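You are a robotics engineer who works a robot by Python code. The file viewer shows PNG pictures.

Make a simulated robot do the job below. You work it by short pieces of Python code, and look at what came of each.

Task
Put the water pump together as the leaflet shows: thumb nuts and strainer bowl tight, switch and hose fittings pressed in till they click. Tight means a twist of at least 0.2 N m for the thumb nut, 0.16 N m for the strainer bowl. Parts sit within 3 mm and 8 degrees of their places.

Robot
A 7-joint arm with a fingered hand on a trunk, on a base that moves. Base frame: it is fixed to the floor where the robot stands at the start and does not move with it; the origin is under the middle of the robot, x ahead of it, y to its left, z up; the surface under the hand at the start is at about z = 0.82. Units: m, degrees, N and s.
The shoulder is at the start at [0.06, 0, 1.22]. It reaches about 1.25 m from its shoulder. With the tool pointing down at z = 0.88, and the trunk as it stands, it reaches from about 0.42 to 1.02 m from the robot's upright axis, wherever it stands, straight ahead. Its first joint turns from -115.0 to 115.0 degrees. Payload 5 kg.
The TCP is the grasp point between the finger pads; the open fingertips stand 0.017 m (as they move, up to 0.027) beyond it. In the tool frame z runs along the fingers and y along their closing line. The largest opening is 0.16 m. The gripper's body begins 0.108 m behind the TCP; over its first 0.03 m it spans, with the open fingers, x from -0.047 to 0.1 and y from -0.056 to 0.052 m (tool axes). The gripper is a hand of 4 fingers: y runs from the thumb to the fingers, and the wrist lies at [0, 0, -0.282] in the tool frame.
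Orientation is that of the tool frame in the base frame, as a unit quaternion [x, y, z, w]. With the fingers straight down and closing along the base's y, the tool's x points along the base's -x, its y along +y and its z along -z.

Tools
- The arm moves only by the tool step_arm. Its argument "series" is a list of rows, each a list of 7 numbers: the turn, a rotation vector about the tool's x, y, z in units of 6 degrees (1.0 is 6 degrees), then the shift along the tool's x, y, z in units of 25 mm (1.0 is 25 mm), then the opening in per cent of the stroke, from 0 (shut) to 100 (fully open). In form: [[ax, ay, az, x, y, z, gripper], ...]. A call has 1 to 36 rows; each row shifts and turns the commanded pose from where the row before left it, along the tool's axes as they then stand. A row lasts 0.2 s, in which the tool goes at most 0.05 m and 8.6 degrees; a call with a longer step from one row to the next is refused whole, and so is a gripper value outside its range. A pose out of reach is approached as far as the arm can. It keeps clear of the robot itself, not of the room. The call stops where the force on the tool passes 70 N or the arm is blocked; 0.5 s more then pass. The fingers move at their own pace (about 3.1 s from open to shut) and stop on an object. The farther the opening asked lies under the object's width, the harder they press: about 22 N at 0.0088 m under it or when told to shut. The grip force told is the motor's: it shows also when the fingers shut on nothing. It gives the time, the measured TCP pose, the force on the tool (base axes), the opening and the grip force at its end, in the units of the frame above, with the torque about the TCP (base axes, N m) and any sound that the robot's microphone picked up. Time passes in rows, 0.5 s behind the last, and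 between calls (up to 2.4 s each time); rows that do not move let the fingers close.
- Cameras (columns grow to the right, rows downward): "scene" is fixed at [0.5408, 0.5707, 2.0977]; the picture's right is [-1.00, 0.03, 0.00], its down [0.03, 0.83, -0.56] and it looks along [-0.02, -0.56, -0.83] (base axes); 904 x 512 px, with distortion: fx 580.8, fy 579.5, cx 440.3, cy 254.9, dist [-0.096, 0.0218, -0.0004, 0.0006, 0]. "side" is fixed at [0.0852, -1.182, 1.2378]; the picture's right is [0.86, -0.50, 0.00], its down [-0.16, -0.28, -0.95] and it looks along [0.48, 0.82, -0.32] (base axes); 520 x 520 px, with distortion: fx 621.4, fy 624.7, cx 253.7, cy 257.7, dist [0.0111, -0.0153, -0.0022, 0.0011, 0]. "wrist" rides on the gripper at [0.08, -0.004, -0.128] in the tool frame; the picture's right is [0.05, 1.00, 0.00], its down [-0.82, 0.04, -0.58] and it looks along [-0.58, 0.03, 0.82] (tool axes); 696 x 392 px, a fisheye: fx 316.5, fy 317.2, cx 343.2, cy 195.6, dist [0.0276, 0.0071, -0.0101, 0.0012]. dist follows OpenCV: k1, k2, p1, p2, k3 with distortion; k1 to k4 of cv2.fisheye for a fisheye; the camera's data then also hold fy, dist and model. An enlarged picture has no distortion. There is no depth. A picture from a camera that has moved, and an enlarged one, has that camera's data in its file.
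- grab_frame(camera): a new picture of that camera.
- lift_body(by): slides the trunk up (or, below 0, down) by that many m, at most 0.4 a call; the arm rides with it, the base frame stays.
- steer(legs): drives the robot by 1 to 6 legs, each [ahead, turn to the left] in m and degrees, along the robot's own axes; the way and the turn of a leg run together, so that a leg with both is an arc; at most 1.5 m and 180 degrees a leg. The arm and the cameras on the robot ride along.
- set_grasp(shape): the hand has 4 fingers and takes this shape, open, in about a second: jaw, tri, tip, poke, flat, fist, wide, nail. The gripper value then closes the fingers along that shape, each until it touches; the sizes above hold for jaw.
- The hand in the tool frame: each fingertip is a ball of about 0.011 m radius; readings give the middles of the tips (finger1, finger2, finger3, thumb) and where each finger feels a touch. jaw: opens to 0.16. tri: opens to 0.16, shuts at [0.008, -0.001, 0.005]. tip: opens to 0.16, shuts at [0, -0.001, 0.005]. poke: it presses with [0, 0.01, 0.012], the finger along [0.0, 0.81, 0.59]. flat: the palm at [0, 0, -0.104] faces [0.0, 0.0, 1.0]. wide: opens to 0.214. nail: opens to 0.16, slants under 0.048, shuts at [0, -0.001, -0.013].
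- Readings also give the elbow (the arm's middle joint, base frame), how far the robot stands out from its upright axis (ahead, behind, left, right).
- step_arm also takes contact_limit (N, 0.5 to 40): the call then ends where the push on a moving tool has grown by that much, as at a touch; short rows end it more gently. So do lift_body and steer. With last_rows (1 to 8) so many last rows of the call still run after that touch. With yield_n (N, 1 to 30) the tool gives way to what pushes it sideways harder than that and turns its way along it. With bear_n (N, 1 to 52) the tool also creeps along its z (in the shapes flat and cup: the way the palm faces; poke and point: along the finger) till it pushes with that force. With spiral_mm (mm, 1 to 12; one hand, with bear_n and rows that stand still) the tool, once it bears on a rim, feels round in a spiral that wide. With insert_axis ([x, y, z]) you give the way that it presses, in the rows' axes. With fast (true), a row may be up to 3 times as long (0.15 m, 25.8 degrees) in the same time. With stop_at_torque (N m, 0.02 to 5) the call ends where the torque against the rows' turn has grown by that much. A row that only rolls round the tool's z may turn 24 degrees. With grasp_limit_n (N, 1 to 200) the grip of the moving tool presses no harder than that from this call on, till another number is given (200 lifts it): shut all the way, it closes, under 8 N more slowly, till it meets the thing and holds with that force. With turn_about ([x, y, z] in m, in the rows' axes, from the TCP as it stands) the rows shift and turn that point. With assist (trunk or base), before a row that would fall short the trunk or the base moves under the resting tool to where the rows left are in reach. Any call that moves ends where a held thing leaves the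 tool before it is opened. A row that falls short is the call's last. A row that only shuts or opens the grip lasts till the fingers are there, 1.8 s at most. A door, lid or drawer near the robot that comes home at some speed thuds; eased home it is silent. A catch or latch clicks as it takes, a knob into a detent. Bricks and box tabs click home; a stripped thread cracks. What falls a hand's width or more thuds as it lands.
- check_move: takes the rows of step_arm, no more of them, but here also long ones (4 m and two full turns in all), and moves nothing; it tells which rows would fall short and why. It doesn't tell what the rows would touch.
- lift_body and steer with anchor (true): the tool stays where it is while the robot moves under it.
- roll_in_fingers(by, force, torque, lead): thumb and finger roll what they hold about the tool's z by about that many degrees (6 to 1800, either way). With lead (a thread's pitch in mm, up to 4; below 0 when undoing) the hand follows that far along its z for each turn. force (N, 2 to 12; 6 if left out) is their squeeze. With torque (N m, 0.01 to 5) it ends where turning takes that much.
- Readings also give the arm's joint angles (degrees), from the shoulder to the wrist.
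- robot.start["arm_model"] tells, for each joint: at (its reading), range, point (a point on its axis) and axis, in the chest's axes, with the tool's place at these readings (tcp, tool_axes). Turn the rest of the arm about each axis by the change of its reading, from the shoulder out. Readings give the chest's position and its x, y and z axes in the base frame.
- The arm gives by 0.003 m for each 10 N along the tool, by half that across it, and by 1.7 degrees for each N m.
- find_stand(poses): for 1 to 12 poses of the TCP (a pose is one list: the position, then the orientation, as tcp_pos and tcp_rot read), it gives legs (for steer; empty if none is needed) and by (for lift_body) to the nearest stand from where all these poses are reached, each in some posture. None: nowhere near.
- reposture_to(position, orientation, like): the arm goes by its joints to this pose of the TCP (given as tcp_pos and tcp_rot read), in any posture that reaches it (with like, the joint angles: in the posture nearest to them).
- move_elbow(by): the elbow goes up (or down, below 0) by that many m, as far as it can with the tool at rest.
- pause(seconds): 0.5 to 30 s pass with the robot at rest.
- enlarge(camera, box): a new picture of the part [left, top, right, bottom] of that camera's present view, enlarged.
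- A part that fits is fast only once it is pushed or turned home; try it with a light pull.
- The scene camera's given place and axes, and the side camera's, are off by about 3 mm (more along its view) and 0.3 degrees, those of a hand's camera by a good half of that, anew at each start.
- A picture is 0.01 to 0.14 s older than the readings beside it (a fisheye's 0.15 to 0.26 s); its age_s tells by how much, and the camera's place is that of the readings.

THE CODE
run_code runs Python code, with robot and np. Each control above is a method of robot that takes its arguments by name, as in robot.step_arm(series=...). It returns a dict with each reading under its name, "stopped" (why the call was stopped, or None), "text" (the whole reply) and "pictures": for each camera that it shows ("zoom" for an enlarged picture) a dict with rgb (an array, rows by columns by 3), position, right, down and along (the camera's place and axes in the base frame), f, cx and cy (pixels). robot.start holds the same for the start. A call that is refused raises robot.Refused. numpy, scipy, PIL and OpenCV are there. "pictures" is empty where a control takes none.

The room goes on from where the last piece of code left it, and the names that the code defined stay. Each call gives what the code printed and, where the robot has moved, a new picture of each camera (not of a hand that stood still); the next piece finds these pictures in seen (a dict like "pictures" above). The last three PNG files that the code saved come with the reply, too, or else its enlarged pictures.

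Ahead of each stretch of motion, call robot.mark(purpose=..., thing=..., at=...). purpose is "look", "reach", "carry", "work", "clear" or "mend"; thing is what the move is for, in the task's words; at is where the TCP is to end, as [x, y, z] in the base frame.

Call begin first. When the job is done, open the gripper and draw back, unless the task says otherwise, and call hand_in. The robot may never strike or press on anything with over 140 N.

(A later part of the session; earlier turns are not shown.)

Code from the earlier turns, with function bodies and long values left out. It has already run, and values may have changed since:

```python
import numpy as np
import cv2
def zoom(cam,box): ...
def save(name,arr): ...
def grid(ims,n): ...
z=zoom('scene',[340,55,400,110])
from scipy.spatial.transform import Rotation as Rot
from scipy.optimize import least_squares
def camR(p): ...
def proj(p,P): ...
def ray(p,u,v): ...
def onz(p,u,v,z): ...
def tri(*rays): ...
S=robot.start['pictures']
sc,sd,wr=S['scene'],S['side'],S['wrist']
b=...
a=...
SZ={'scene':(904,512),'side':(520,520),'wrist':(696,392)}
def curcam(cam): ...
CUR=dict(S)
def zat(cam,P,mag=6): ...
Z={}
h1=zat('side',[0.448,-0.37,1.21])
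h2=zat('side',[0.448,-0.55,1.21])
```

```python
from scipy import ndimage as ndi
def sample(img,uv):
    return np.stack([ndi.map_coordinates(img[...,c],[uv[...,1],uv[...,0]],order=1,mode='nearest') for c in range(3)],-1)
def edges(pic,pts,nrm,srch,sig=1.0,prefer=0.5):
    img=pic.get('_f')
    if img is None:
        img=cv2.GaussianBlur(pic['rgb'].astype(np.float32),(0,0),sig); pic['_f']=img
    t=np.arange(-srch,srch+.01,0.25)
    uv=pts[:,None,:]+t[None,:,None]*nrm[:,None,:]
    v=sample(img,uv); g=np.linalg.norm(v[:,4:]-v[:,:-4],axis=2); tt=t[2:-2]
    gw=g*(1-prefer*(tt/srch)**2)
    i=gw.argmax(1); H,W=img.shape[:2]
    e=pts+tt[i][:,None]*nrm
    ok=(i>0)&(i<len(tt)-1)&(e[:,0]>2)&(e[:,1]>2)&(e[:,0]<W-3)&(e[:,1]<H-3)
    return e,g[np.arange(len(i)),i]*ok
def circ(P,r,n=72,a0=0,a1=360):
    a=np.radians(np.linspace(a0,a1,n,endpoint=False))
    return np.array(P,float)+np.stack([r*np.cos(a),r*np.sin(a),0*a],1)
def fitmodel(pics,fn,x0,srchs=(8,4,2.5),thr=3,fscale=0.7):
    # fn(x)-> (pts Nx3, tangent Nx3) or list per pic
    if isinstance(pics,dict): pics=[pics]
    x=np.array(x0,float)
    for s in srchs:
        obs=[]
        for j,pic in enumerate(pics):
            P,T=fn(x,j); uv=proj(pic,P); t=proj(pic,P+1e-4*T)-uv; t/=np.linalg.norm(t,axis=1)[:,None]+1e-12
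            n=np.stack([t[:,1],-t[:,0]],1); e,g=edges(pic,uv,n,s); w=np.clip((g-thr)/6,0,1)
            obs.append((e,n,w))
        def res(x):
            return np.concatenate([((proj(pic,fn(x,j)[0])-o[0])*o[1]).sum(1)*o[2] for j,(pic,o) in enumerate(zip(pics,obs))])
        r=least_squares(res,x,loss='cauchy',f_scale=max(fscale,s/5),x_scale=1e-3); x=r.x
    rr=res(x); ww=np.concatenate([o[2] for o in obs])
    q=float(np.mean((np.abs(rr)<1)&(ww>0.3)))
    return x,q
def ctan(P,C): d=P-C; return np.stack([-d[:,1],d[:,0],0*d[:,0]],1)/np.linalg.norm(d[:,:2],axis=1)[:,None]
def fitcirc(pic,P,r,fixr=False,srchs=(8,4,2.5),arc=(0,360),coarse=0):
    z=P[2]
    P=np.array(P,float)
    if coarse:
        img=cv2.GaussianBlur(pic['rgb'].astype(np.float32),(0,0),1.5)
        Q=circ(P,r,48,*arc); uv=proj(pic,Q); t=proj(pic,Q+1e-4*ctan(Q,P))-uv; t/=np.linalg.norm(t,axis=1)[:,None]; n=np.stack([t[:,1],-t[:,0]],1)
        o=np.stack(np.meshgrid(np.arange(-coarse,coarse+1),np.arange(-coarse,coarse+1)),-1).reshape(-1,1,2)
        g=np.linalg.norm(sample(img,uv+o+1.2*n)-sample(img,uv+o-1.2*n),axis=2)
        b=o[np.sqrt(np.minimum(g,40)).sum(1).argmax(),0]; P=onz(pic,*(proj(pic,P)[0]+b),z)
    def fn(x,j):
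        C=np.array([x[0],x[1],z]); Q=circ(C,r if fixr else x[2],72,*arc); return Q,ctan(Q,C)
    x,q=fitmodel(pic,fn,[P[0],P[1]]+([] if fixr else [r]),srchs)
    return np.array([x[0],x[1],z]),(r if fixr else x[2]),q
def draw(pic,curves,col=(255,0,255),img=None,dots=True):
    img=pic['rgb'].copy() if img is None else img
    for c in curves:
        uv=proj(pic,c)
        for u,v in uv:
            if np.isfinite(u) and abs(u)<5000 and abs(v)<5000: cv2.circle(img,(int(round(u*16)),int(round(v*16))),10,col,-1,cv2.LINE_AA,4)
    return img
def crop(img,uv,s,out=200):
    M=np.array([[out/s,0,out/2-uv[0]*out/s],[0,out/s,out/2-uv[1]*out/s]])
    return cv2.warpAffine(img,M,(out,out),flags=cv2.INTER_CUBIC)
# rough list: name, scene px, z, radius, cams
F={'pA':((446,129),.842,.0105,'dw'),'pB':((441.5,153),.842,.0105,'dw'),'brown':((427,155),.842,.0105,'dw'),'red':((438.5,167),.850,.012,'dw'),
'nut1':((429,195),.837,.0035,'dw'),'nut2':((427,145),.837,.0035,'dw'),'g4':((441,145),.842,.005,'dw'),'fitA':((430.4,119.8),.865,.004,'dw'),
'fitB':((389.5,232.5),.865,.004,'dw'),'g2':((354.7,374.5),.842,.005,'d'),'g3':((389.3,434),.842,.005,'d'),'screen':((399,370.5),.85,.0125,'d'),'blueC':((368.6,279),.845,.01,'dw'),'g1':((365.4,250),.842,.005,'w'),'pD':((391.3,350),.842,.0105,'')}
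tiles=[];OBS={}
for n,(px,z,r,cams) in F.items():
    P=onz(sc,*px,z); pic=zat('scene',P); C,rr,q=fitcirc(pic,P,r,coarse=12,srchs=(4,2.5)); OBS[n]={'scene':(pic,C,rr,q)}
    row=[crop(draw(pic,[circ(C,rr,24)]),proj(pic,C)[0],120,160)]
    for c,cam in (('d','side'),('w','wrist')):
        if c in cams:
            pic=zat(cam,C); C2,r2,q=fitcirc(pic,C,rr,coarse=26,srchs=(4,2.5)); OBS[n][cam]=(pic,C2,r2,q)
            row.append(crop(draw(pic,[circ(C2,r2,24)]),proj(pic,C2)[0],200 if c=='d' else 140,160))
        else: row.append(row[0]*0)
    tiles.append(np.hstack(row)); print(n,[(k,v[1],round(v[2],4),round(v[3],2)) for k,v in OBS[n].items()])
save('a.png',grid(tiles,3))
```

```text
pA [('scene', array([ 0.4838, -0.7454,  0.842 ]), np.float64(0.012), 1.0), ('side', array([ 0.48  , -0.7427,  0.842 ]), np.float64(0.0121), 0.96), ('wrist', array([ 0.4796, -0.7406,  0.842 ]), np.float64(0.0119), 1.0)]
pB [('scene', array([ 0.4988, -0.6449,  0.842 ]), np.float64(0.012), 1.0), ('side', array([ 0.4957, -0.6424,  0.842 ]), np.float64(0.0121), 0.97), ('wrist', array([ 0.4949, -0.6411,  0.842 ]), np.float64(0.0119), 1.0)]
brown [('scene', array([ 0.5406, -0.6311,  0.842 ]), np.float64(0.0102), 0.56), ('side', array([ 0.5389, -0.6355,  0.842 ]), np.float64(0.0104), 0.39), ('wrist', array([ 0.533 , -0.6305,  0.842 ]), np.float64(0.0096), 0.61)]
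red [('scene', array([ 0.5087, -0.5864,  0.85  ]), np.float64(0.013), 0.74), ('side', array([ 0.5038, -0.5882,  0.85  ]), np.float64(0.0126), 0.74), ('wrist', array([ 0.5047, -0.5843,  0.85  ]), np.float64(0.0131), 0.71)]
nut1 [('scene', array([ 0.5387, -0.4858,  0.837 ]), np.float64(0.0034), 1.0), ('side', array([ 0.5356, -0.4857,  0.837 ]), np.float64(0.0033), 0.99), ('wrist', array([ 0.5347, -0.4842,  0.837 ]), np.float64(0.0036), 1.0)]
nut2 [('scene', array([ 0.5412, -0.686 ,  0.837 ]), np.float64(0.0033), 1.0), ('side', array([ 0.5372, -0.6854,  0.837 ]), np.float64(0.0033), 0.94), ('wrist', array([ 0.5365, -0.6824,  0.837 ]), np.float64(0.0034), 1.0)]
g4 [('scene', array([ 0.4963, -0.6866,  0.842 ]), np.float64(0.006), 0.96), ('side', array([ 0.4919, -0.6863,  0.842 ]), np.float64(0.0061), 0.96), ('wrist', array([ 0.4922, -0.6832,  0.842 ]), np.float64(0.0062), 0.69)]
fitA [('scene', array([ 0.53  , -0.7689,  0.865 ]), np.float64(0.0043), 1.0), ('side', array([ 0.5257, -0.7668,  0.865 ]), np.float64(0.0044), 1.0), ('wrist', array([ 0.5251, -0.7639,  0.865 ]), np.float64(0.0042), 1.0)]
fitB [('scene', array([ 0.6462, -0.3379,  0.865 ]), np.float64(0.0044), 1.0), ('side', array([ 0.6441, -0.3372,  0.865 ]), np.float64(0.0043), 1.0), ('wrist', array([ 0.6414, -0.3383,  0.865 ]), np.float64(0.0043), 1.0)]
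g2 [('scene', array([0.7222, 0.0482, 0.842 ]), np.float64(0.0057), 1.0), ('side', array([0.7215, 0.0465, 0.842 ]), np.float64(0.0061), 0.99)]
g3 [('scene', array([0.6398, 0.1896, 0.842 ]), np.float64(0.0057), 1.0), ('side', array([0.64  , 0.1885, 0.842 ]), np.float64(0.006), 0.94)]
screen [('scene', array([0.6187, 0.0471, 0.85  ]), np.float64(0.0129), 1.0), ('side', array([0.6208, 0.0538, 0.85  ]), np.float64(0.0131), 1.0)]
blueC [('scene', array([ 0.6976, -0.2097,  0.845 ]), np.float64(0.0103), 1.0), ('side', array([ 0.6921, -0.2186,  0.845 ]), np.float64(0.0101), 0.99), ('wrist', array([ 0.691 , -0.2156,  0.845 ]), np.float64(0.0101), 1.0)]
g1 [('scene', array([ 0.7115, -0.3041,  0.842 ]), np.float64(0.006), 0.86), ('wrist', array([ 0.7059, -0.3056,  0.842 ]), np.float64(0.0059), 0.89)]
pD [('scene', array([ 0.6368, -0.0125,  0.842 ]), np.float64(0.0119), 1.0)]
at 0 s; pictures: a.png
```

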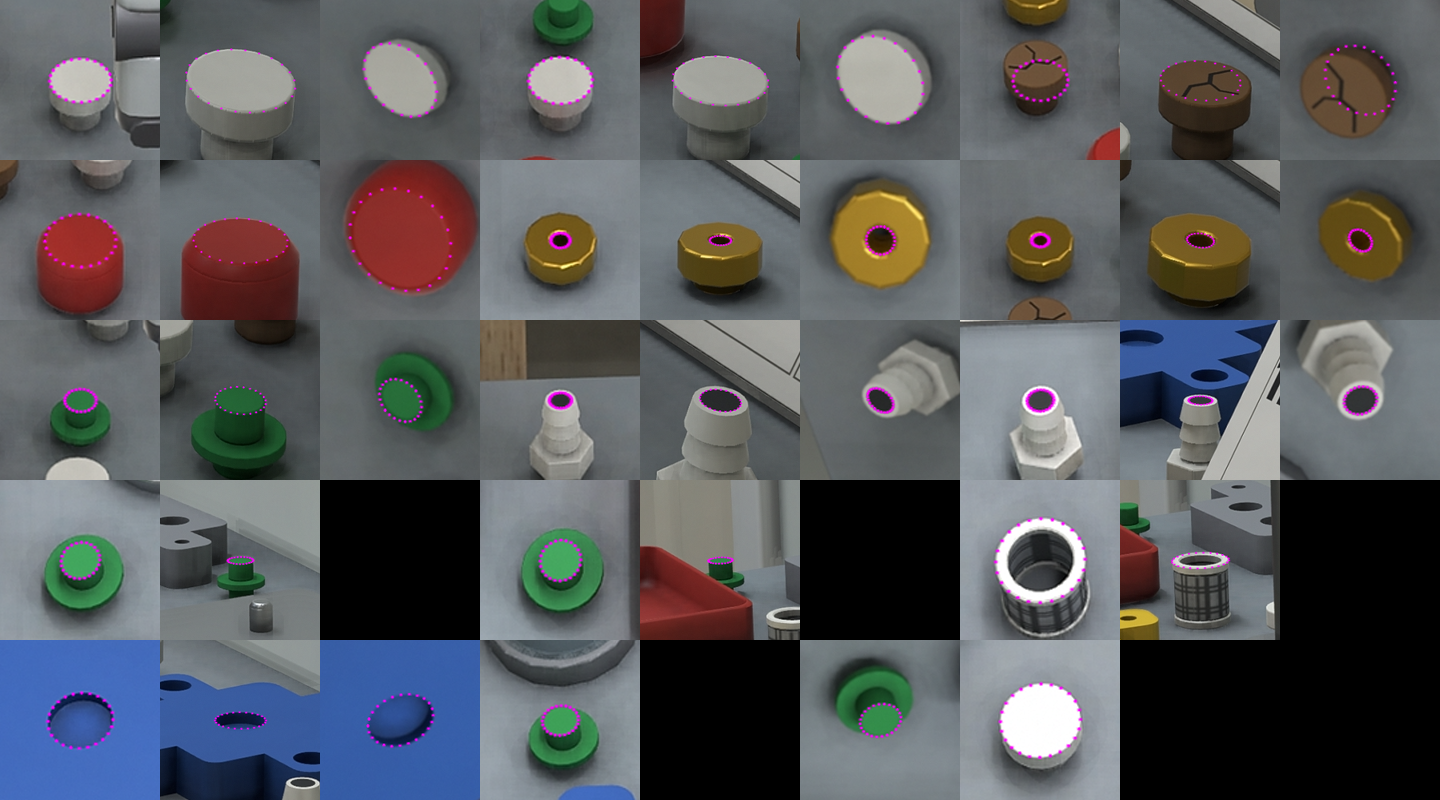

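```python
def qR(q): return Rot.from_quat(q).as_matrix()
def camdir(pic,u,v): # unit dir in camera frame
    return camR(pic)@ray(pic,u,v)[1]
BA=[] # (name,cam,pos,R,dircam,sigma_px/f,toolpos,toolR)
T0=(np.array(robot.start['tcp_pos']),qR(robot.start['tcp_rot']))
def addobs(n,cam,pic,uv,s=0.5,T=None):
    BA.append((n,cam,np.array(pic['position'],float),camR(pic),camdir(pic,*uv),s/pic['f']))
for n,o in OBS.items():
    if n in('brown','red','pD'): continue
    for cam,(pic,C,r,q) in o.items(): addobs(n,cam,pic,proj(pic,C)[0])
for n,a,b,c in [('rodN',(580,180),(84,155.5),(397,259)),('rodF',(322.5,186.5),(428,109.5),(298,591)),('shaft',(454,277),(263,356),(283,340)),('rodNb',(577.5,287),(91,420),(316,167)),('rodFb',(329.5,295),(428.5,362),(242,470))]:
    addobs(n,'scene',Z['sc_pump'],a,1.5);addobs(n,'side',Z['sd_pump'],b,1.5);addobs(n,'wrist',Z['wr_pump'],c,1.5)
G={'grey':([(255.5,349),(303.5,344),(256.5,396.5),(305.5,391),(278,294.5),(283.5,449.5)],.845,.0075,.0035),
   'yellow':([(539,172),(584,172),(538.5,215),(584.5,215),(487,192.5),(636,194)],.838,.0055,.0035),
   'orange':([(493,56.5),(537.5,55),(493.5,96),(539,94),(444.5,79),(586.5,72.5)],.826,.0075,.0035)}
zc=zoom('scene',[330,305,490,455]); tiles=[]
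for g,(pts,z,r1,r2) in G.items():
    for i,px in enumerate(pts):
        P=onz(zc,*px,z); pic=zat('scene',P); C,rr,q=fitcirc(pic,P,r1 if i<4 else r2,srchs=(4,2.5)); n=g+str(i); OBS[n]={'scene':(pic,C,rr,q)}
        row=[crop(draw(pic,[circ(C,rr,24)]),proj(pic,C)[0],80,120)]
        pic=zat('side',C); C2,r2_,q=fitcirc(pic,C,rr,coarse=14,srchs=(3,2)); OBS[n]['side']=(pic,C2,r2_,q)
        row.append(crop(draw(pic,[circ(C2,r2_,24)]),proj(pic,C2)[0],100,120))
        tiles.append(np.hstack(row)); print(n,[(k,v[1],round(v[2],4),round(v[3],2)) for k,v in OBS[n].items()])
save('a.png',grid(tiles,6))
```

```text
grey0 [('scene', array([0.7246, 0.1278, 0.845 ]), np.float64(0.0084), 1.0), ('side', array([0.7209, 0.1181, 0.845 ]), np.float64(0.0083), 1.0)]
grey1 [('scene', array([0.6929, 0.1252, 0.845 ]), np.float64(0.0084), 1.0), ('side', array([0.6891, 0.1152, 0.845 ]), np.float64(0.0083), 0.69)]
grey2 [('scene', array([0.722 , 0.1596, 0.845 ]), np.float64(0.0084), 1.0), ('side', array([0.7185, 0.1494, 0.845 ]), np.float64(0.0082), 0.86)]
grey3 [('scene', array([0.6903, 0.1569, 0.845 ]), np.float64(0.0084), 1.0), ('side', array([0.6867, 0.1469, 0.845 ]), np.float64(0.0083), 1.0)]
grey4 [('scene', array([0.7117, 0.0907, 0.845 ]), np.float64(0.0036), 1.0), ('side', array([0.7076, 0.0807, 0.845 ]), np.float64(0.0035), 1.0)]
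grey5 [('scene', array([0.7032, 0.194 , 0.845 ]), np.float64(0.0036), 1.0), ('side', array([0.6998, 0.1838, 0.845 ]), np.float64(0.0036), 1.0)]
yellow0 [('scene', array([0.5339, 0.0043, 0.838 ]), np.float64(0.0064), 1.0), ('side', array([0.5347, 0.0086, 0.838 ]), np.float64(0.0063), 1.0)]
yellow1 [('scene', array([0.5019, 0.0055, 0.838 ]), np.float64(0.0064), 1.0), ('side', array([0.5027, 0.0101, 0.838 ]), np.float64(0.0063), 1.0)]
yellow2 [('scene', array([0.5353, 0.0362, 0.838 ]), np.float64(0.0064), 1.0), ('side', array([0.5362, 0.0408, 0.838 ]), np.float64(0.0063), 1.0)]
yellow3 [('scene', array([0.5034, 0.0373, 0.838 ]), np.float64(0.0064), 1.0), ('side', array([0.5042, 0.0424, 0.838 ]), np.float64(0.0063), 1.0)]
yellow4 [('scene', array([0.5706, 0.0187, 0.838 ]), np.float64(0.0037), 1.0), ('side', array([0.5714, 0.0231, 0.838 ]), np.float64(0.0036), 1.0)]
yellow5 [('scene', array([0.4667, 0.0229, 0.838 ]), np.float64(0.0037), 1.0), ('side', array([0.4675, 0.028 , 0.838 ]), np.float64(0.0036), 1.0)]
orange0 [('scene', array([ 0.5651, -0.0934,  0.826 ]), np.float64(0.0086), 1.0), ('side', array([ 0.5685, -0.0787,  0.826 ]), np.float64(0.0087), 0.39)]
orange1 [('scene', array([ 0.533 , -0.0941,  0.826 ]), np.float64(0.0085), 1.0), ('side', array([ 0.5322, -0.0931,  0.826 ]), np.float64(0.0084), 1.0)]
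orange2 [('scene', array([ 0.5646, -0.0615,  0.826 ]), np.float64(0.0085), 1.0), ('side', array([ 0.566 , -0.0455,  0.826 ]), np.float64(0.0083), 0.6)]
orange3 [('scene', array([ 0.5324, -0.0621,  0.826 ]), np.float64(0.0086), 1.0), ('side', array([ 0.5318, -0.0612,  0.826 ]), np.float64(0.0084), 0.99)]
orange4 [('scene', array([ 0.6007, -0.0767,  0.826 ]), np.float64(0.0038), 1.0), ('side', array([ 0.5936, -0.0843,  0.826 ]), np.float64(0.0059), 0.38)]
orange5 [('scene', array([ 0.4968, -0.0786,  0.826 ]), np.float64(0.0038), 1.0), ('side', array([ 0.4961, -0.0776,  0.826 ]), np.float64(0.0037), 1.0)]
at 0 s; pictures: a.png
```

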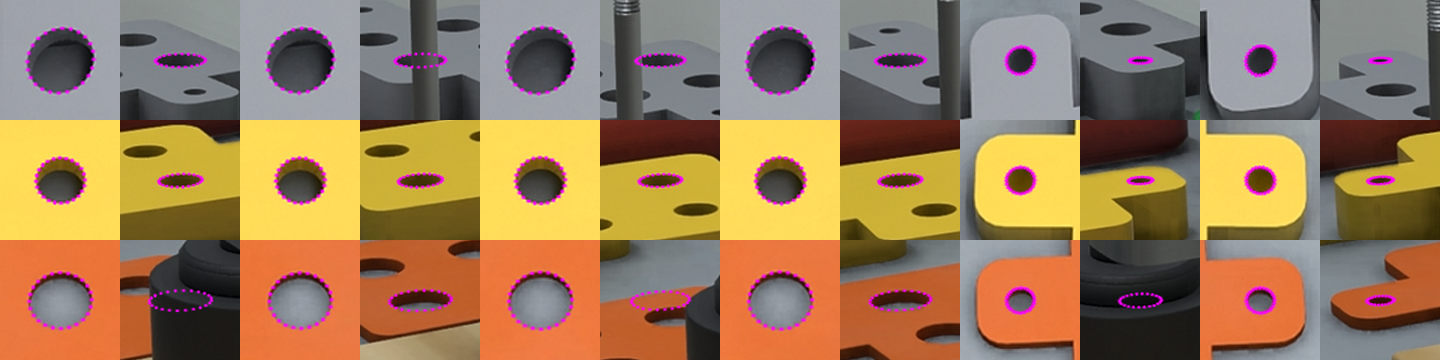

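```python
for n,o in OBS.items():
    if n[:4] in('grey','yell','oran'):
        if n in('orange0','orange2','orange4'): continue
        for cam,(pic,C,r,q) in o.items(): addobs(n,cam,pic,proj(pic,C)[0])
def runBA(BA,extra=None,verbose=True,sp=0.0004,sr=0.0015):
    names=sorted(set(b[0] for b in BA)); idx={n:i for i,n in enumerate(names)}
    P0=np.array([tri(*[(b[2],b[3].T@b[4]) for b in BA if b[0]==n])[0] for n in names])
    cams=['scene','side','wrist']
    views=sorted(set(tuple(np.round(b[2],4)) for b in BA if b[1]=='wrist')); vi={v:i for i,v in enumerate(views)}
    nv=len(views)
    sig={'scene':([.003,.003,.005],.005),'side':([.003,.003,.005],.005),'wrist':([.002,.002,.003],.003)}
    ci=np.array([cams.index(b[1]) for b in BA]); pi=np.array([idx[b[0]] for b in BA]); wv=np.array([vi[tuple(np.round(b[2],4))] if b[1]=='wrist' else nv for b in BA])
    pos=np.array([b[2] for b in BA]); RR=np.array([b[3] for b in BA]); D=np.array([b[4] for b in BA]); sg=np.array([b[5] for b in BA])
    def res(x):
        c=x[:18].reshape(3,6); V=np.vstack([x[18:18+6*nv].reshape(nv,6),np.zeros(6)]); P=x[18+6*nv:].reshape(-1,3)
        q=np.einsum('nij,nj->ni',RR,P[pi]-pos)-c[ci,:3]-V[wv,:3]
        q=Rot.from_rotvec(c[ci,3:]+V[wv,3:]).inv().apply(q); q/=np.linalg.norm(q,axis=1)[:,None]
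        r=[((q-D)/sg[:,None]).ravel()]
        for i,k in enumerate(cams): r+= [c[i,:3]/sig[k][0],c[i,3:]/sig[k][1]]
        r+=[V[:nv,:3].ravel()/sp,V[:nv,3:].ravel()/sr]
        g={n:P[i] for n,i in idx.items()}
        for grp in (['pA','pB'],['nut1','nut2'],['g1','g2','g3','g4'],['fitA','fitB'],['rodN','rodF'],['rodNb','rodFb'],['grey%d'%i for i in range(6)],['yellow%d'%i for i in range(6)]):
            zz=np.array([g[n][2] for n in grp]); r.append((zz-zz.mean())/0.0002)
        r.append((g['rodN']-g['rodNb'])[:2]/0.0003); r.append((g['rodF']-g['rodFb'])[:2]/0.0003)
        r.append([(np.linalg.norm(g[a]-g[b])-0.104)/0.0002 for a,b in(('rodN','rodF'),('grey4','grey5'),('yellow4','yellow5'))])
        if extra: r.append(extra(g))
        return np.concatenate(r)
    s=least_squares(res,np.r_[np.zeros(18+6*nv),P0.ravel()],x_scale=1e-3,loss='soft_l1',f_scale=2)
    x=s.x; COR={k:x[6*i:6*i+6] for i,k in enumerate(cams)}; PT={n:x[18+6*nv:].reshape(-1,3)[i] for n,i in idx.items()}
    if verbose:
        r=res(x)[:3*len(BA)].reshape(-1,3); e=np.linalg.norm(r,axis=1)
        print('rms',np.sqrt((e**2).mean()),'worst',[(BA[i][0],BA[i][1],round(e[i],1)) for i in np.argsort(-e)[:6]])
        for k in cams: print(k,COR[k][:3]*1000,np.degrees(COR[k][3:]))
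        print('views',x[18:18+6*nv].reshape(nv,6)*[1000,1000,1000,57.3,57.3,57.3])
    return COR,PT
COR,PT=runBA(BA)
for n in PT: print(n,PT[n])
def cor(pic,cam):
    c=COR[cam]; R=camR(pic); p=dict(pic); p['position']=np.array(pic['position'])+R.T@c[:3]
    R2=Rot.from_rotvec(c[3:]).as_matrix().T@R; p['right'],p['down'],p['along']=R2; p['raw']=pic
    return p
```

```text
rms 0.4429135473678387 worst [('rodFb', 'wrist', np.float64(1.4)), ('g4', 'wrist', np.float64(1.3)), ('rodF', 'scene', np.float64(0.9)), ('nut2', 'scene', np.float64(0.8)), ('rodN', 'scene', np.float64(0.7)), ('nut2', 'wrist', np.float64(0.7))]
scene [-0.8283  0.4166  0.2602] [-0.1224  0.1125  0.1131]
side [0.6003 1.0157 0.9167] [-0.0606 -0.0856  0.0041]
wrist [ 0.0483 -0.1357 -1.9872] [-0.094   0.1065  0.0144]
views [[ 0.0019 -0.0054 -0.0336 -0.0229  0.0257  0.0036]]
blueC [ 0.6962 -0.2097  0.8391]
fitA [ 0.5265 -0.7654  0.8623]
fitB [ 0.6439 -0.3356  0.8623]
g1 [ 0.7095 -0.3023  0.8387]
g2 [0.7213 0.0498 0.8386]
g3 [0.6393 0.1916 0.8386]
g4 [ 0.4931 -0.684   0.8386]
grey0 [0.7243 0.1287 0.8393]
grey1 [0.6924 0.1261 0.8392]
grey2 [0.7218 0.1606 0.8392]
grey3 [0.6899 0.158  0.8392]
grey4 [0.7112 0.0915 0.8392]
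grey5 [0.703  0.1951 0.8392]
nut1 [ 0.5362 -0.4832  0.8338]
nut2 [ 0.5382 -0.6834  0.8338]
orange1 [ 0.5314 -0.0916  0.8232]
orange3 [ 0.531  -0.0596  0.8232]
orange5 [ 0.4953 -0.0761  0.8232]
pA [ 0.4804 -0.7416  0.8395]
pB [ 0.4957 -0.6413  0.8396]
rodF [ 0.5923 -0.3156  1.0032]
rodFb [ 0.5924 -0.3156  0.9314]
rodN [ 0.4883 -0.3163  1.0032]
rodNb [ 0.4883 -0.3164  0.9313]
screen [0.6175 0.0499 0.8489]
shaft [ 0.54   -0.3162  0.941 ]
yellow0 [0.5326 0.0071 0.8363]
yellow1 [0.5006 0.0085 0.8363]
yellow2 [0.5341 0.039  0.8363]
yellow3 [0.5021 0.0403 0.8364]
yellow4 [0.5693 0.0215 0.8363]
yellow5 [0.4654 0.026  0.8364]
at 0 s; pictures: none, as the robot has not moved
```

```python
def zc_(cam,P,mag=6): return cor(zat(cam,P,mag),cam)
def elev(pic,xy,z0,z1,hw,ppm=8000,lab=''):
    d=np.array(xy[:2])-pic['position'][:2]; d/=np.linalg.norm(d); e=np.array([d[1],-d[0],0])
    s=np.arange(-hw,hw,1/ppm); z=np.arange(z1,z0,-1/ppm); Sg,Zg=np.meshgrid(s,z)
    P=np.array([xy[0],xy[1],0])+Sg[...,None]*e+Zg[...,None]*[0,0,1]
    uv=proj(pic,P.reshape(-1,3)).reshape(*Sg.shape,2).astype(np.float32)
    im=cv2.remap(pic['rgb'],uv[...,0],uv[...,1],cv2.INTER_CUBIC)
    im=np.clip(255*(im/255.)**0.75,0,255).astype(np.uint8)
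    for k in range(int(np.ceil(z0*1000)),int(z1*1000)+1):
        y=int((z1-k/1000)*ppm); cv2.line(im,(0,y),(14 if k%5==0 else 6,y),(255,255,0),1)
        if k%5==0:
            cv2.putText(im,str(k),(16,y+4),0,0.35,(255,255,0),1); im[min(y,len(im)-1),::6]=(255,255,0)
    for k in range(-int(hw*1000),int(hw*1000)+1):
        x=int((k/1000+hw)*ppm); cv2.line(im,(x,0),(x,12 if k%5==0 else 5),(0,255,255),1)
        if k%5==0: im[::6,min(x,im.shape[1]-1)]=(0,255,255)
    cv2.putText(im,lab,(50,30),0,0.5,(255,0,255),1)
    return im
pic=zc_('scene',[0.507,-0.585,0.84]); pic2=zc_('side',[0.507,-0.585,0.84])
PT['red']=tri(ray(cor(OBS['red']['scene'][0],'scene'),*proj(OBS['red']['scene'][0],OBS['red']['scene'][1])[0]),ray(cor(OBS['red']['side'][0],'side'),*proj(OBS['red']['side'][0],OBS['red']['side'][1])[0]))[0]
print(PT['red'])
ims=[elev(zc_('side',PT[n]-[0,0,.01]),PT[n],0.812,0.868,0.022,lab=n) for n in ('pA','g4','nut2','red','fitA','screen')]
save('a.png',grid(ims,3))
def top(pic,c,z,hw,hh=None,ppm=5000,lab=''):
    hh=hh or hw
    # picture: right = -y , up = +x
    ys=np.arange(c[1]+hw,c[1]-hw,-1/ppm); xs=np.arange(c[0]+hh,c[0]-hh,-1/ppm); Y,X=np.meshgrid(ys,xs)
    uv=proj(pic,np.stack([X,Y,0*X+z],-1).reshape(-1,3)).reshape(*X.shape,2).astype(np.float32)
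    im=cv2.remap(pic['rgb'],uv[...,0],uv[...,1],cv2.INTER_CUBIC)
    for k in range(int(np.ceil(xs[-1]*100)),int(np.floor(xs[0]*100))+1):
        y=int((xs[0]-k/100)*ppm); im[min(y,len(im)-1),::6]=(255,255,0); cv2.putText(im,str(k*10),(2,y-2),0,0.35,(255,255,0),1)
    for k in range(int(np.ceil(ys[-1]*100)),int(np.floor(ys[0]*100))+1):
        x=int((ys[0]-k/100)*ppm); im[::6,min(x,im.shape[1]-1)]=(0,255,255); cv2.putText(im,str(k*10),(x+2,10),0,0.35,(0,255,255),1)
    cv2.putText(im,lab,(50,30),0,0.5,(255,0,255),1)
    return im
ims=[top(zc_('scene',c),c,c[2],0.075,ppm=3600,lab=n) for n,c in (('grey',[.7071,.1433,.8392]),('orange',[.5472,-.0753,.8232]),('yellow',[.5173,.0237,.8363]),('blue',[.6962,-.2097,.8391]))]
save('b.png',grid([i[:540,:540] for i in ims],2))
```

```text
[ 0.5057 -0.5845  0.8459]
at 0 s; pictures: a.png, b.png
```

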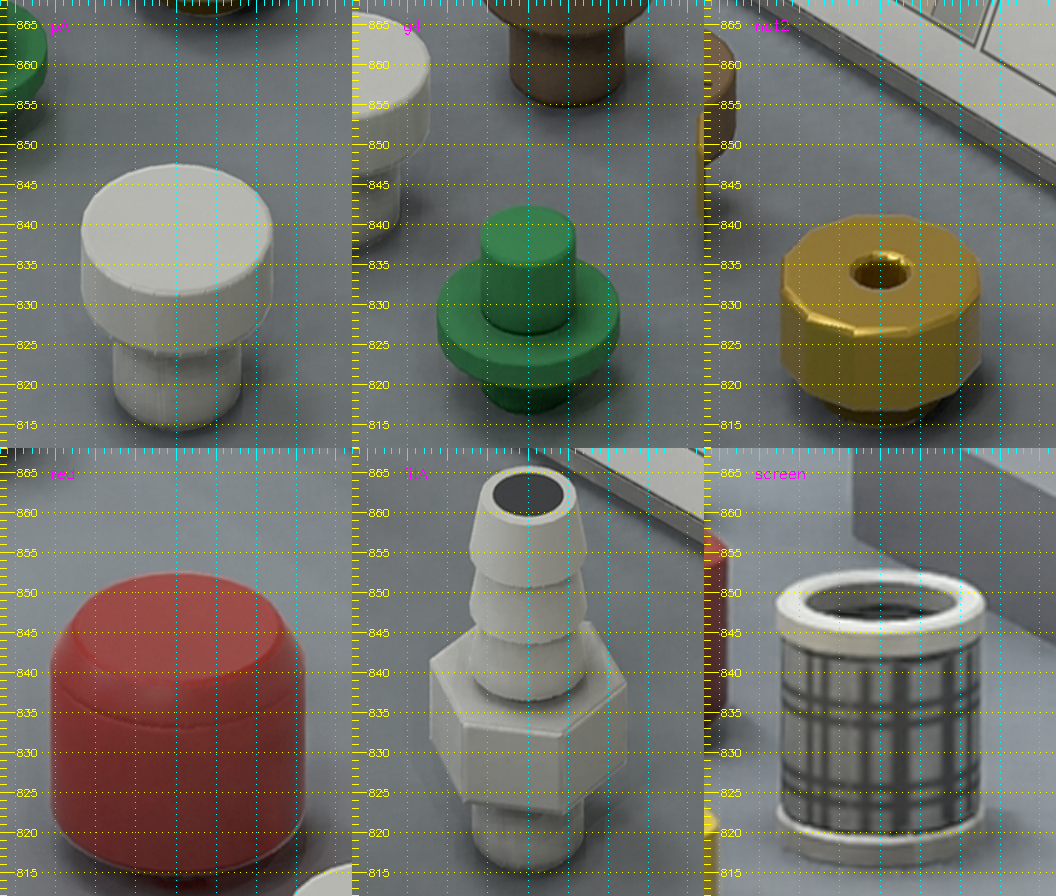

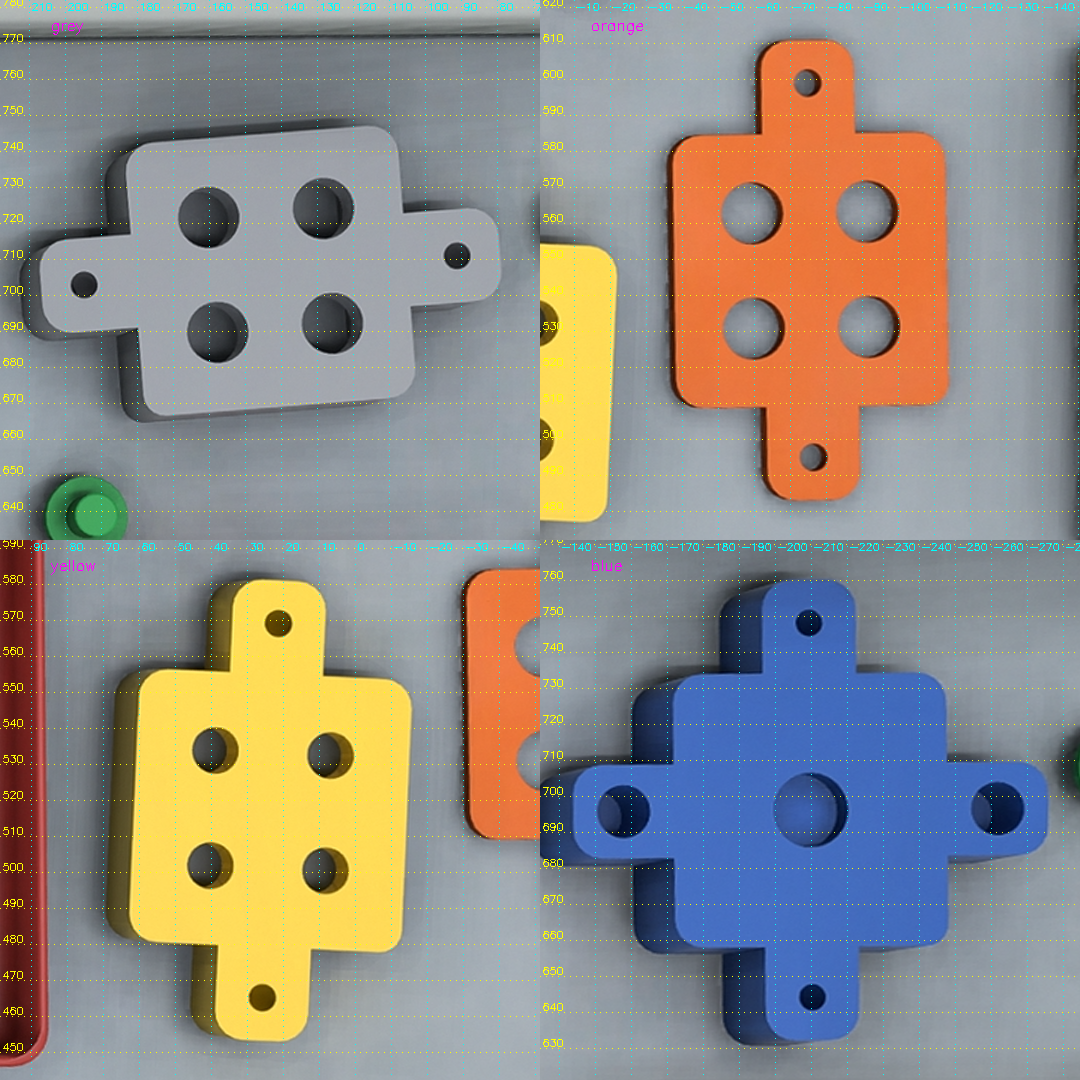

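```python
scc,sdc,wrc=cor(sc,'scene'),cor(sd,'side'),cor(wr,'wrist')
for n,a,b in [('leaf top left',(346.5,158.5),(356,148.5)),('leaf bot left',(412,217),(276,317)),('leaf bot right',(413,117),(487,455))]:
    print(n,tri(ray(scc,*a),ray(sdc,*b)))
print('leaf top right',tri(ray(scc,354,51),ray(wrc,106,287)))
p1=zc_('scene',[0.698,-0.004,0.83]);p2=zc_('scene',[0.54,-0.195,0.86]);p3=zc_('side',[0.54,-0.195,0.86]); p4=zc_('wrist',[0.715,-0.355,0.84]);p5=zc_('scene',[0.715,-0.355,0.84])
save('a.png',grid([crop(p1['rgb'],proj(p1,[0.698,-0.004,0.83])[0],160,520),crop(p2['rgb'],proj(p2,[0.54,-0.195,0.86])[0],260,520),crop(p3['rgb'],proj(p3,[0.54,-0.195,0.86])[0],260,520),crop(p5['rgb'],proj(p5,[0.715,-0.355,0.84])[0],200,520),crop(p4['rgb'],proj(p4,[0.715,-0.355,0.84])[0],300,520),crop(Z['sd_pump']['rgb'],(428,130),80,520)],3))
zs=cor(zoom('scene',[270,330,320,410]),'scene'); zd=cor(zoom('side',[185,25,245,105]),'side')
save('b.png',np.hstack([zs['rgb'][:513],zd['rgb'][:513]]))
print(robot.check_move(series=[[0,0,0,-10,18,10,50]])['text'])
```

```text
leaf top left (array([ 0.7312, -0.3994,  1.0825]), [1.59403904568839e-05, 1.594039045701469e-05])
leaf bot left (array([ 0.5808, -0.4105,  0.8293]), [0.004169123033832312, 0.0041691230338322645])
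leaf bot right (array([ 0.5807, -0.8207,  0.8249]), [0.002609392724338194, 0.0026093927243379606])
leaf top right (array([ 0.7358, -0.8178,  1.0817]), [0.00090284092308955, 0.000902840923089586])
every row is in reach
fingertips at the last pose, as now bent (base frame): [[0.668, 0.081, 0.937], [0.698, 0.081, 0.937], [0.728, 0.081, 0.937], [0.699, -0.101, 0.94]]
at 0 s; pictures: scene, wrist, side, a.png, b.png
```

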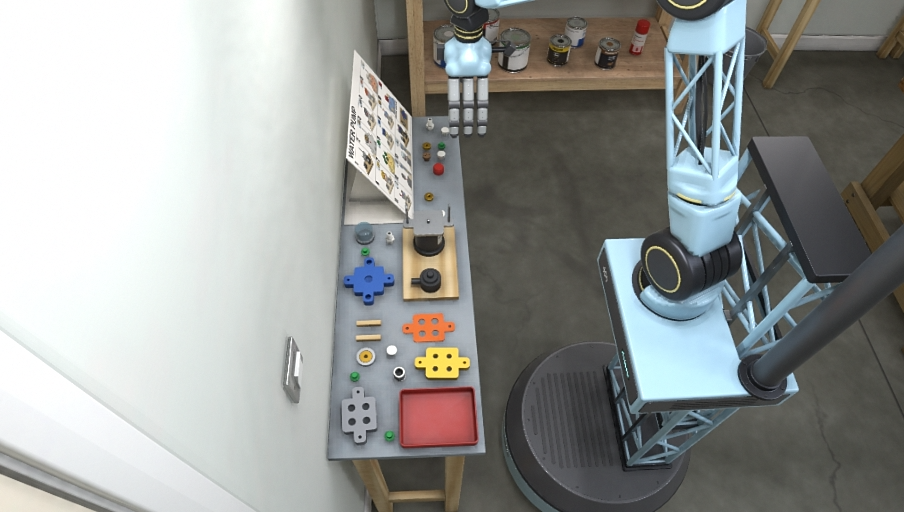

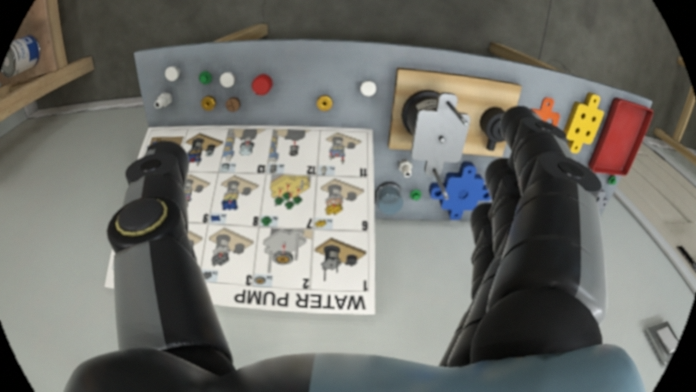

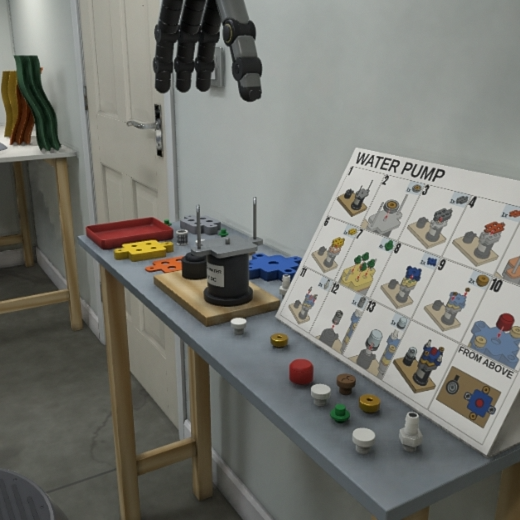

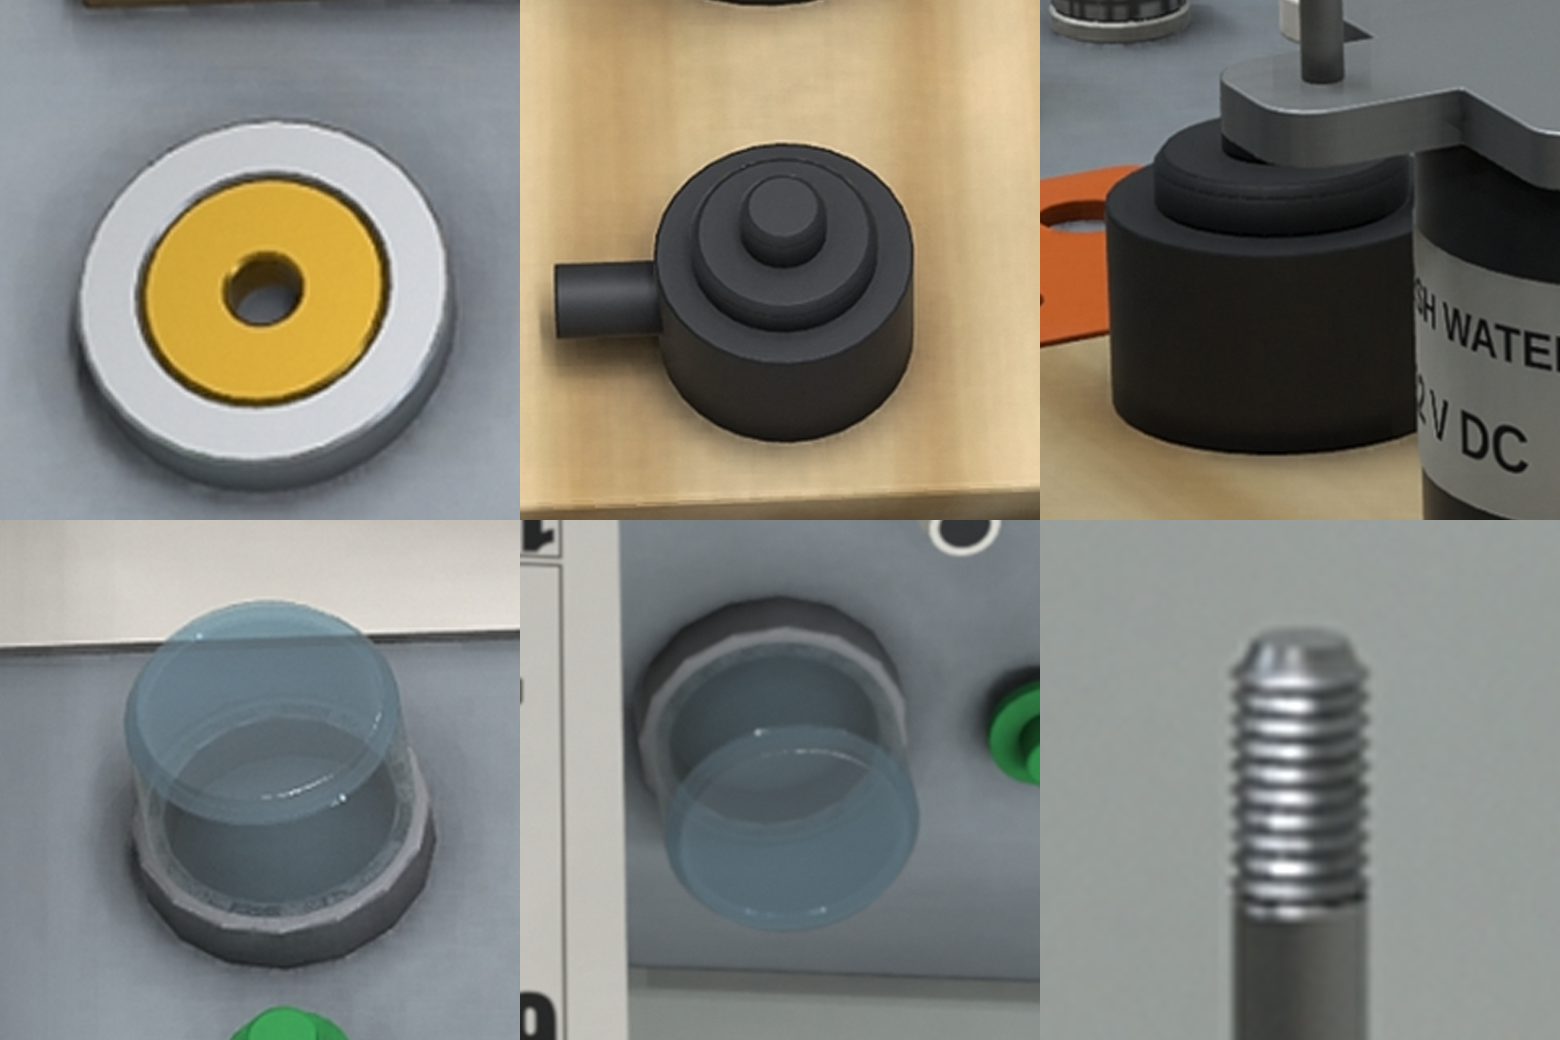

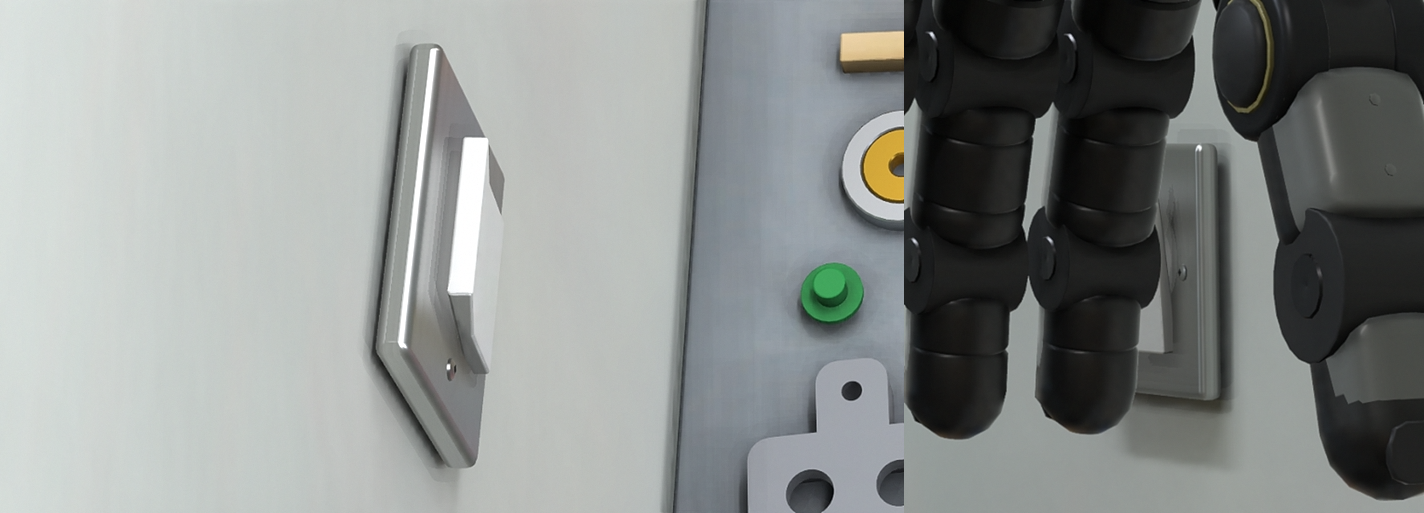

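```python
print('wall sw corner',tri(ray(zs,413,48),ray(zd,313,146)))
def c2(pic,P,s,out,uv): # crop pixel -> pic pixel
    return proj(pic,P)[0]+(np.array(uv)-out/2)*s/out
# cam
for z in (0.828,0.830):
    P=onz(p1,*c2(p1,[0.698,-0.004,0.83],160,520,(263,290)),z)
    print(fitcirc(p1,P,0.0047,srchs=(3,2)),fitcirc(p1,P,0.021,srchs=(3,2)))
Pb=onz(p1,*c2(p1,[0.698,-0.004,0.83],160,520,(263,490)),0.8195); print('cam bottom edge',Pb)
# strainer
for z in (0.868,0.870,0.872):
    P=onz(p2,*c2(p2,[0.54,-0.195,0.86],260,520,(265,253)),z); a=fitcirc(p2,P,0.026,srchs=(3,2)); 
    P=a[0]; b=fitcirc(p3,P,0.026,srchs=(6,3,2),arc=(150,290),fixr=True); print(a,b)
a=zoom('scene',[340,305,400,350]); save('a.png',a['rgb'])
```

```text
wall sw corner (array([0.7772, 0.1443, 1.2339]), [0.0002575462158579853, 0.00025754621585786087])
(array([ 0.6977, -0.001 ,  0.828 ]), np.float64(0.004949107731584451), 0.9444444444444444) (array([ 0.6977, -0.0009,  0.828 ]), np.float64(0.022241308103232407), 0.9583333333333334)
(array([ 0.6975, -0.0001,  0.83  ]), np.float64(0.004943233402678584), 0.9444444444444444) (array([ 0.6975, -0.    ,  0.83  ]), np.float64(0.022247659416079233), 0.9722222222222222)
cam bottom edge [0.6978 0.0217 0.8195]
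(array([ 0.5391, -0.1922,  0.868 ]), np.float64(0.026726791766507475), 0.9722222222222222) (array([ 0.5399, -0.1887,  0.868 ]), 0.026, 0.9583333333333334)
(array([ 0.5391, -0.191 ,  0.87  ]), np.float64(0.026684935909153048), 0.9722222222222222) (array([ 0.5375, -0.1939,  0.87  ]), 0.026, 0.9444444444444444)
(array([ 0.5391, -0.1897,  0.872 ]), np.float64(0.026646253335810242), 0.9722222222222222) (array([ 0.5391, -0.1921,  0.872 ]), 0.026, 0.5277777777777778)
at 0 s; pictures: a.png
```

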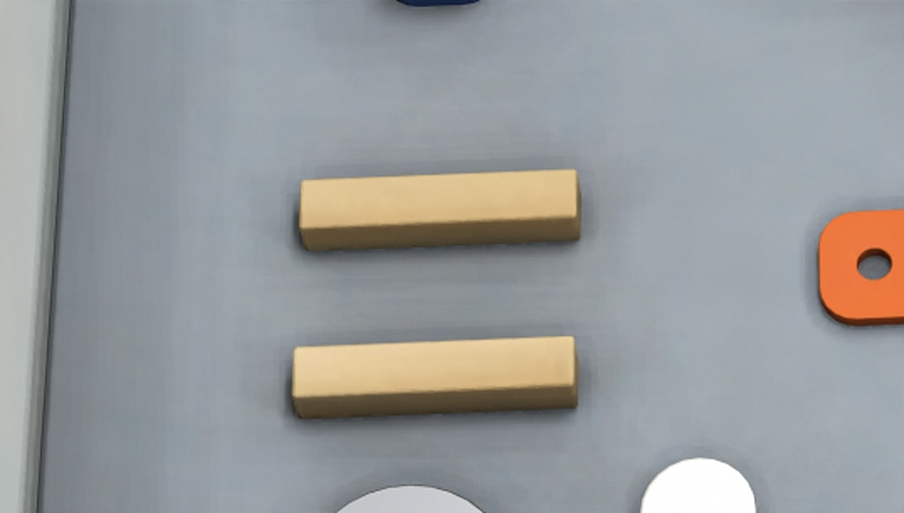

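```python
R0=np.diag([-1.,1,-1])
def RY(yaw,tilt=0): # yaw about base z; tilt: wrist leans toward tool +x (camera side)
    return Rot.from_euler('z',yaw,degrees=True).as_matrix()@R0@Rot.from_euler('y',-tilt,degrees=True).as_matrix()
ST={'r':robot.start,'g':100.}
LOG=[]
def pose(): r=ST['r']; return np.array(r['tcp_pos'],float),qR(r['tcp_rot'])
def upd(r,show=True):
    ST['r']=r; LOG.append({k:v for k,v in r.items() if k!='pictures'})
    for k,v in r.get('pictures',{}).items():
        if k in SZ: CUR[k]=v
    if show:
        p,R=pose(); e=Rot.from_matrix(R@R0.T).as_euler('ZYX',degrees=True)
        print('t',r['clock'],'p',p,'ypr',np.round(e,2),'F',r['force'],'T',r['ft_torque'],'w',r['grip_width'],'ff',r['finger_force'],'stop',r['stopped'])
        for l in r['text'].split('\n'):
            if not l.startswith(('clock','tcp_','force:','ft_t','grip_w','finger_f','shape','elbow','trunk','robot x','stands','chest')): print('   ',l)
    return r
def curve(pts,rad):
    pts=[np.array(p,float) for p in pts]; out=[pts[0]]
    for i in range(1,len(pts)-1):
        a,b,c=pts[i-1],pts[i],pts[i+1]; la,lc=np.linalg.norm(a-b),np.linalg.norm(c-b)
        r=rad[i-1] if hasattr(rad,'__len__') else rad
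        ra=min(r,la*(0.5 if i>1 else 0.8)); rc=min(r,lc*(0.5 if i<len(pts)-2 else 0.8))
        s=b+(a-b)*ra/max(la,1e-9); e=b+(c-b)*rc/max(lc,1e-9)
        for t in np.linspace(0,1,15): out.append((1-t)**2*s+2*t*(1-t)*b+t*t*e)
    out.append(pts[-1]); out=np.array(out); L=np.r_[0,np.cumsum(np.linalg.norm(np.diff(out,axis=0),axis=1))]
    return out,L
def mkrows(wps,R1=None,w=None,v=0.04,rad=0.06,rr=(0,1),gr=(0,0.7),n=None,acc=0.009,start=None,hold=0):
    p,R=pose() if start is None else start; R1=R if R1 is None else R1
    C,L=curve([p]+list(wps),rad); tot=L[-1]
    rv=Rot.from_matrix(R.T@R1).as_rotvec(); ang=np.degrees(np.linalg.norm(rv))
    g0=ST['g']; g1=g0 if w is None else float(np.clip(w/0.16*100,0,100))
    def prof(N):
        k=np.arange(N)+0.5; ramp=max(min(v/acc,N/2),0.5); s=np.minimum(1,np.minimum(k,N-k)/ramp); s=np.r_[0,np.cumsum(s)]; return s/s[-1]
    def sm(s,ab): x=np.clip((s-ab[0])/(ab[1]-ab[0]),0,1); return x
    N=n or 1
    while True:
        s=prof(N); d=np.diff(s)*tot; a=np.diff(sm(s,rr))*ang
        if d.max()<=v+1e-9 and a.max()<=8.0 and (n or np.abs(np.diff(np.r_[0,d,0])).max()<=acc*1.3): break
        N+=1
        if N>200: break
    P=np.stack([np.interp(s*tot,L,C[:,i]) for i in range(3)],1); f=sm(s,rr); rows=[]
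    Rs=[R@Rot.from_rotvec(rv*x).as_matrix() for x in f]
    for i in range(N):
        g=g0+(g1-g0)*float(sm((i+1)/N,gr))
        rows.append(list(np.degrees(rv*(f[i+1]-f[i]))/6)+list(Rs[i].T@(P[i+1]-P[i])/0.025)+[g])
    rows+=[[0]*6+[g1]]*hold
    return [[float(x) for x in r] for r in rows],g1
def go(wps,R1=None,w=None,show=True,kw={},**k):
    rows,g1=mkrows(wps,R1,w,**k)
    assert len(rows)<=36,len(rows)
    r=robot.step_arm(series=rows,**kw); ST['g']=g1
    if show: print('rows',len(rows),'target',np.array(wps[-1]))
    return upd(r,show)
def grip(w,n=2,**kw):
    g=float(np.clip(w/0.16*100,0,100)); ST['g']=g
    return upd(robot.step_arm(series=[[0,0,0,0,0,0,g]]*n,**kw))
def shape(s):
    ST['g']=100.; return upd(robot.set_grasp(shape=s))
def mark(p,t,at): robot.mark(purpose=p,thing=t,at=[float(x) for x in at])
CAM=np.array([0.6976,-0.0005,0.829])
mark('reach','cam bearing',[0.6976,0,0.846])
shape('tip')
go([[0.66,-0.05,1.08],[0.6976,-0.0005,0.98],[0.6976,-0.0005,0.885]],RY(0),w=0.056,rad=0.15)
```

```text
t 0.9 p [ 0.448  -0.4578  1.1957] ypr [ 0.    0.   -0.11] F [-0.7, 0.6, -0.6] T [0.03, -0.01, 0.02] w 0.1599 ff 0.0 stop None
    fingertips: [[0.03, 0.1222, -0.0132], [0.0, 0.0896, 0.0072], [-0.0306, 0.122, -0.0125], [0.0, -0.0929, 0.0048]]
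    joint angles: [65.8, 17.8, 19.5, 105.1, -7.0, 58.2, -133.5]
rows 22 target [ 0.6976 -0.0005  0.885 ]
t 5.8 p [ 0.6957 -0.002   0.8821] ypr [ 0.    0.   -0.11] F [0.3, 0.1, -0.2] T [0.03, 0.0, -0.03] w 0.0556 ff 0.1 stop None
    fingertips: [[0.0301, 0.1205, -0.0111], [-0.0003, 0.0373, 0.0061], [-0.0295, 0.1212, -0.0106], [-0.0003, -0.0413, 0.0044]]
    joint angles: [13.2, 45.4, 16.9, 107.3, -24.1, 30.8, -70.1]
    joints allow a turn about the tool's z of: [310.0, -130.0]
at 6 s; pictures: scene, wrist, side
```

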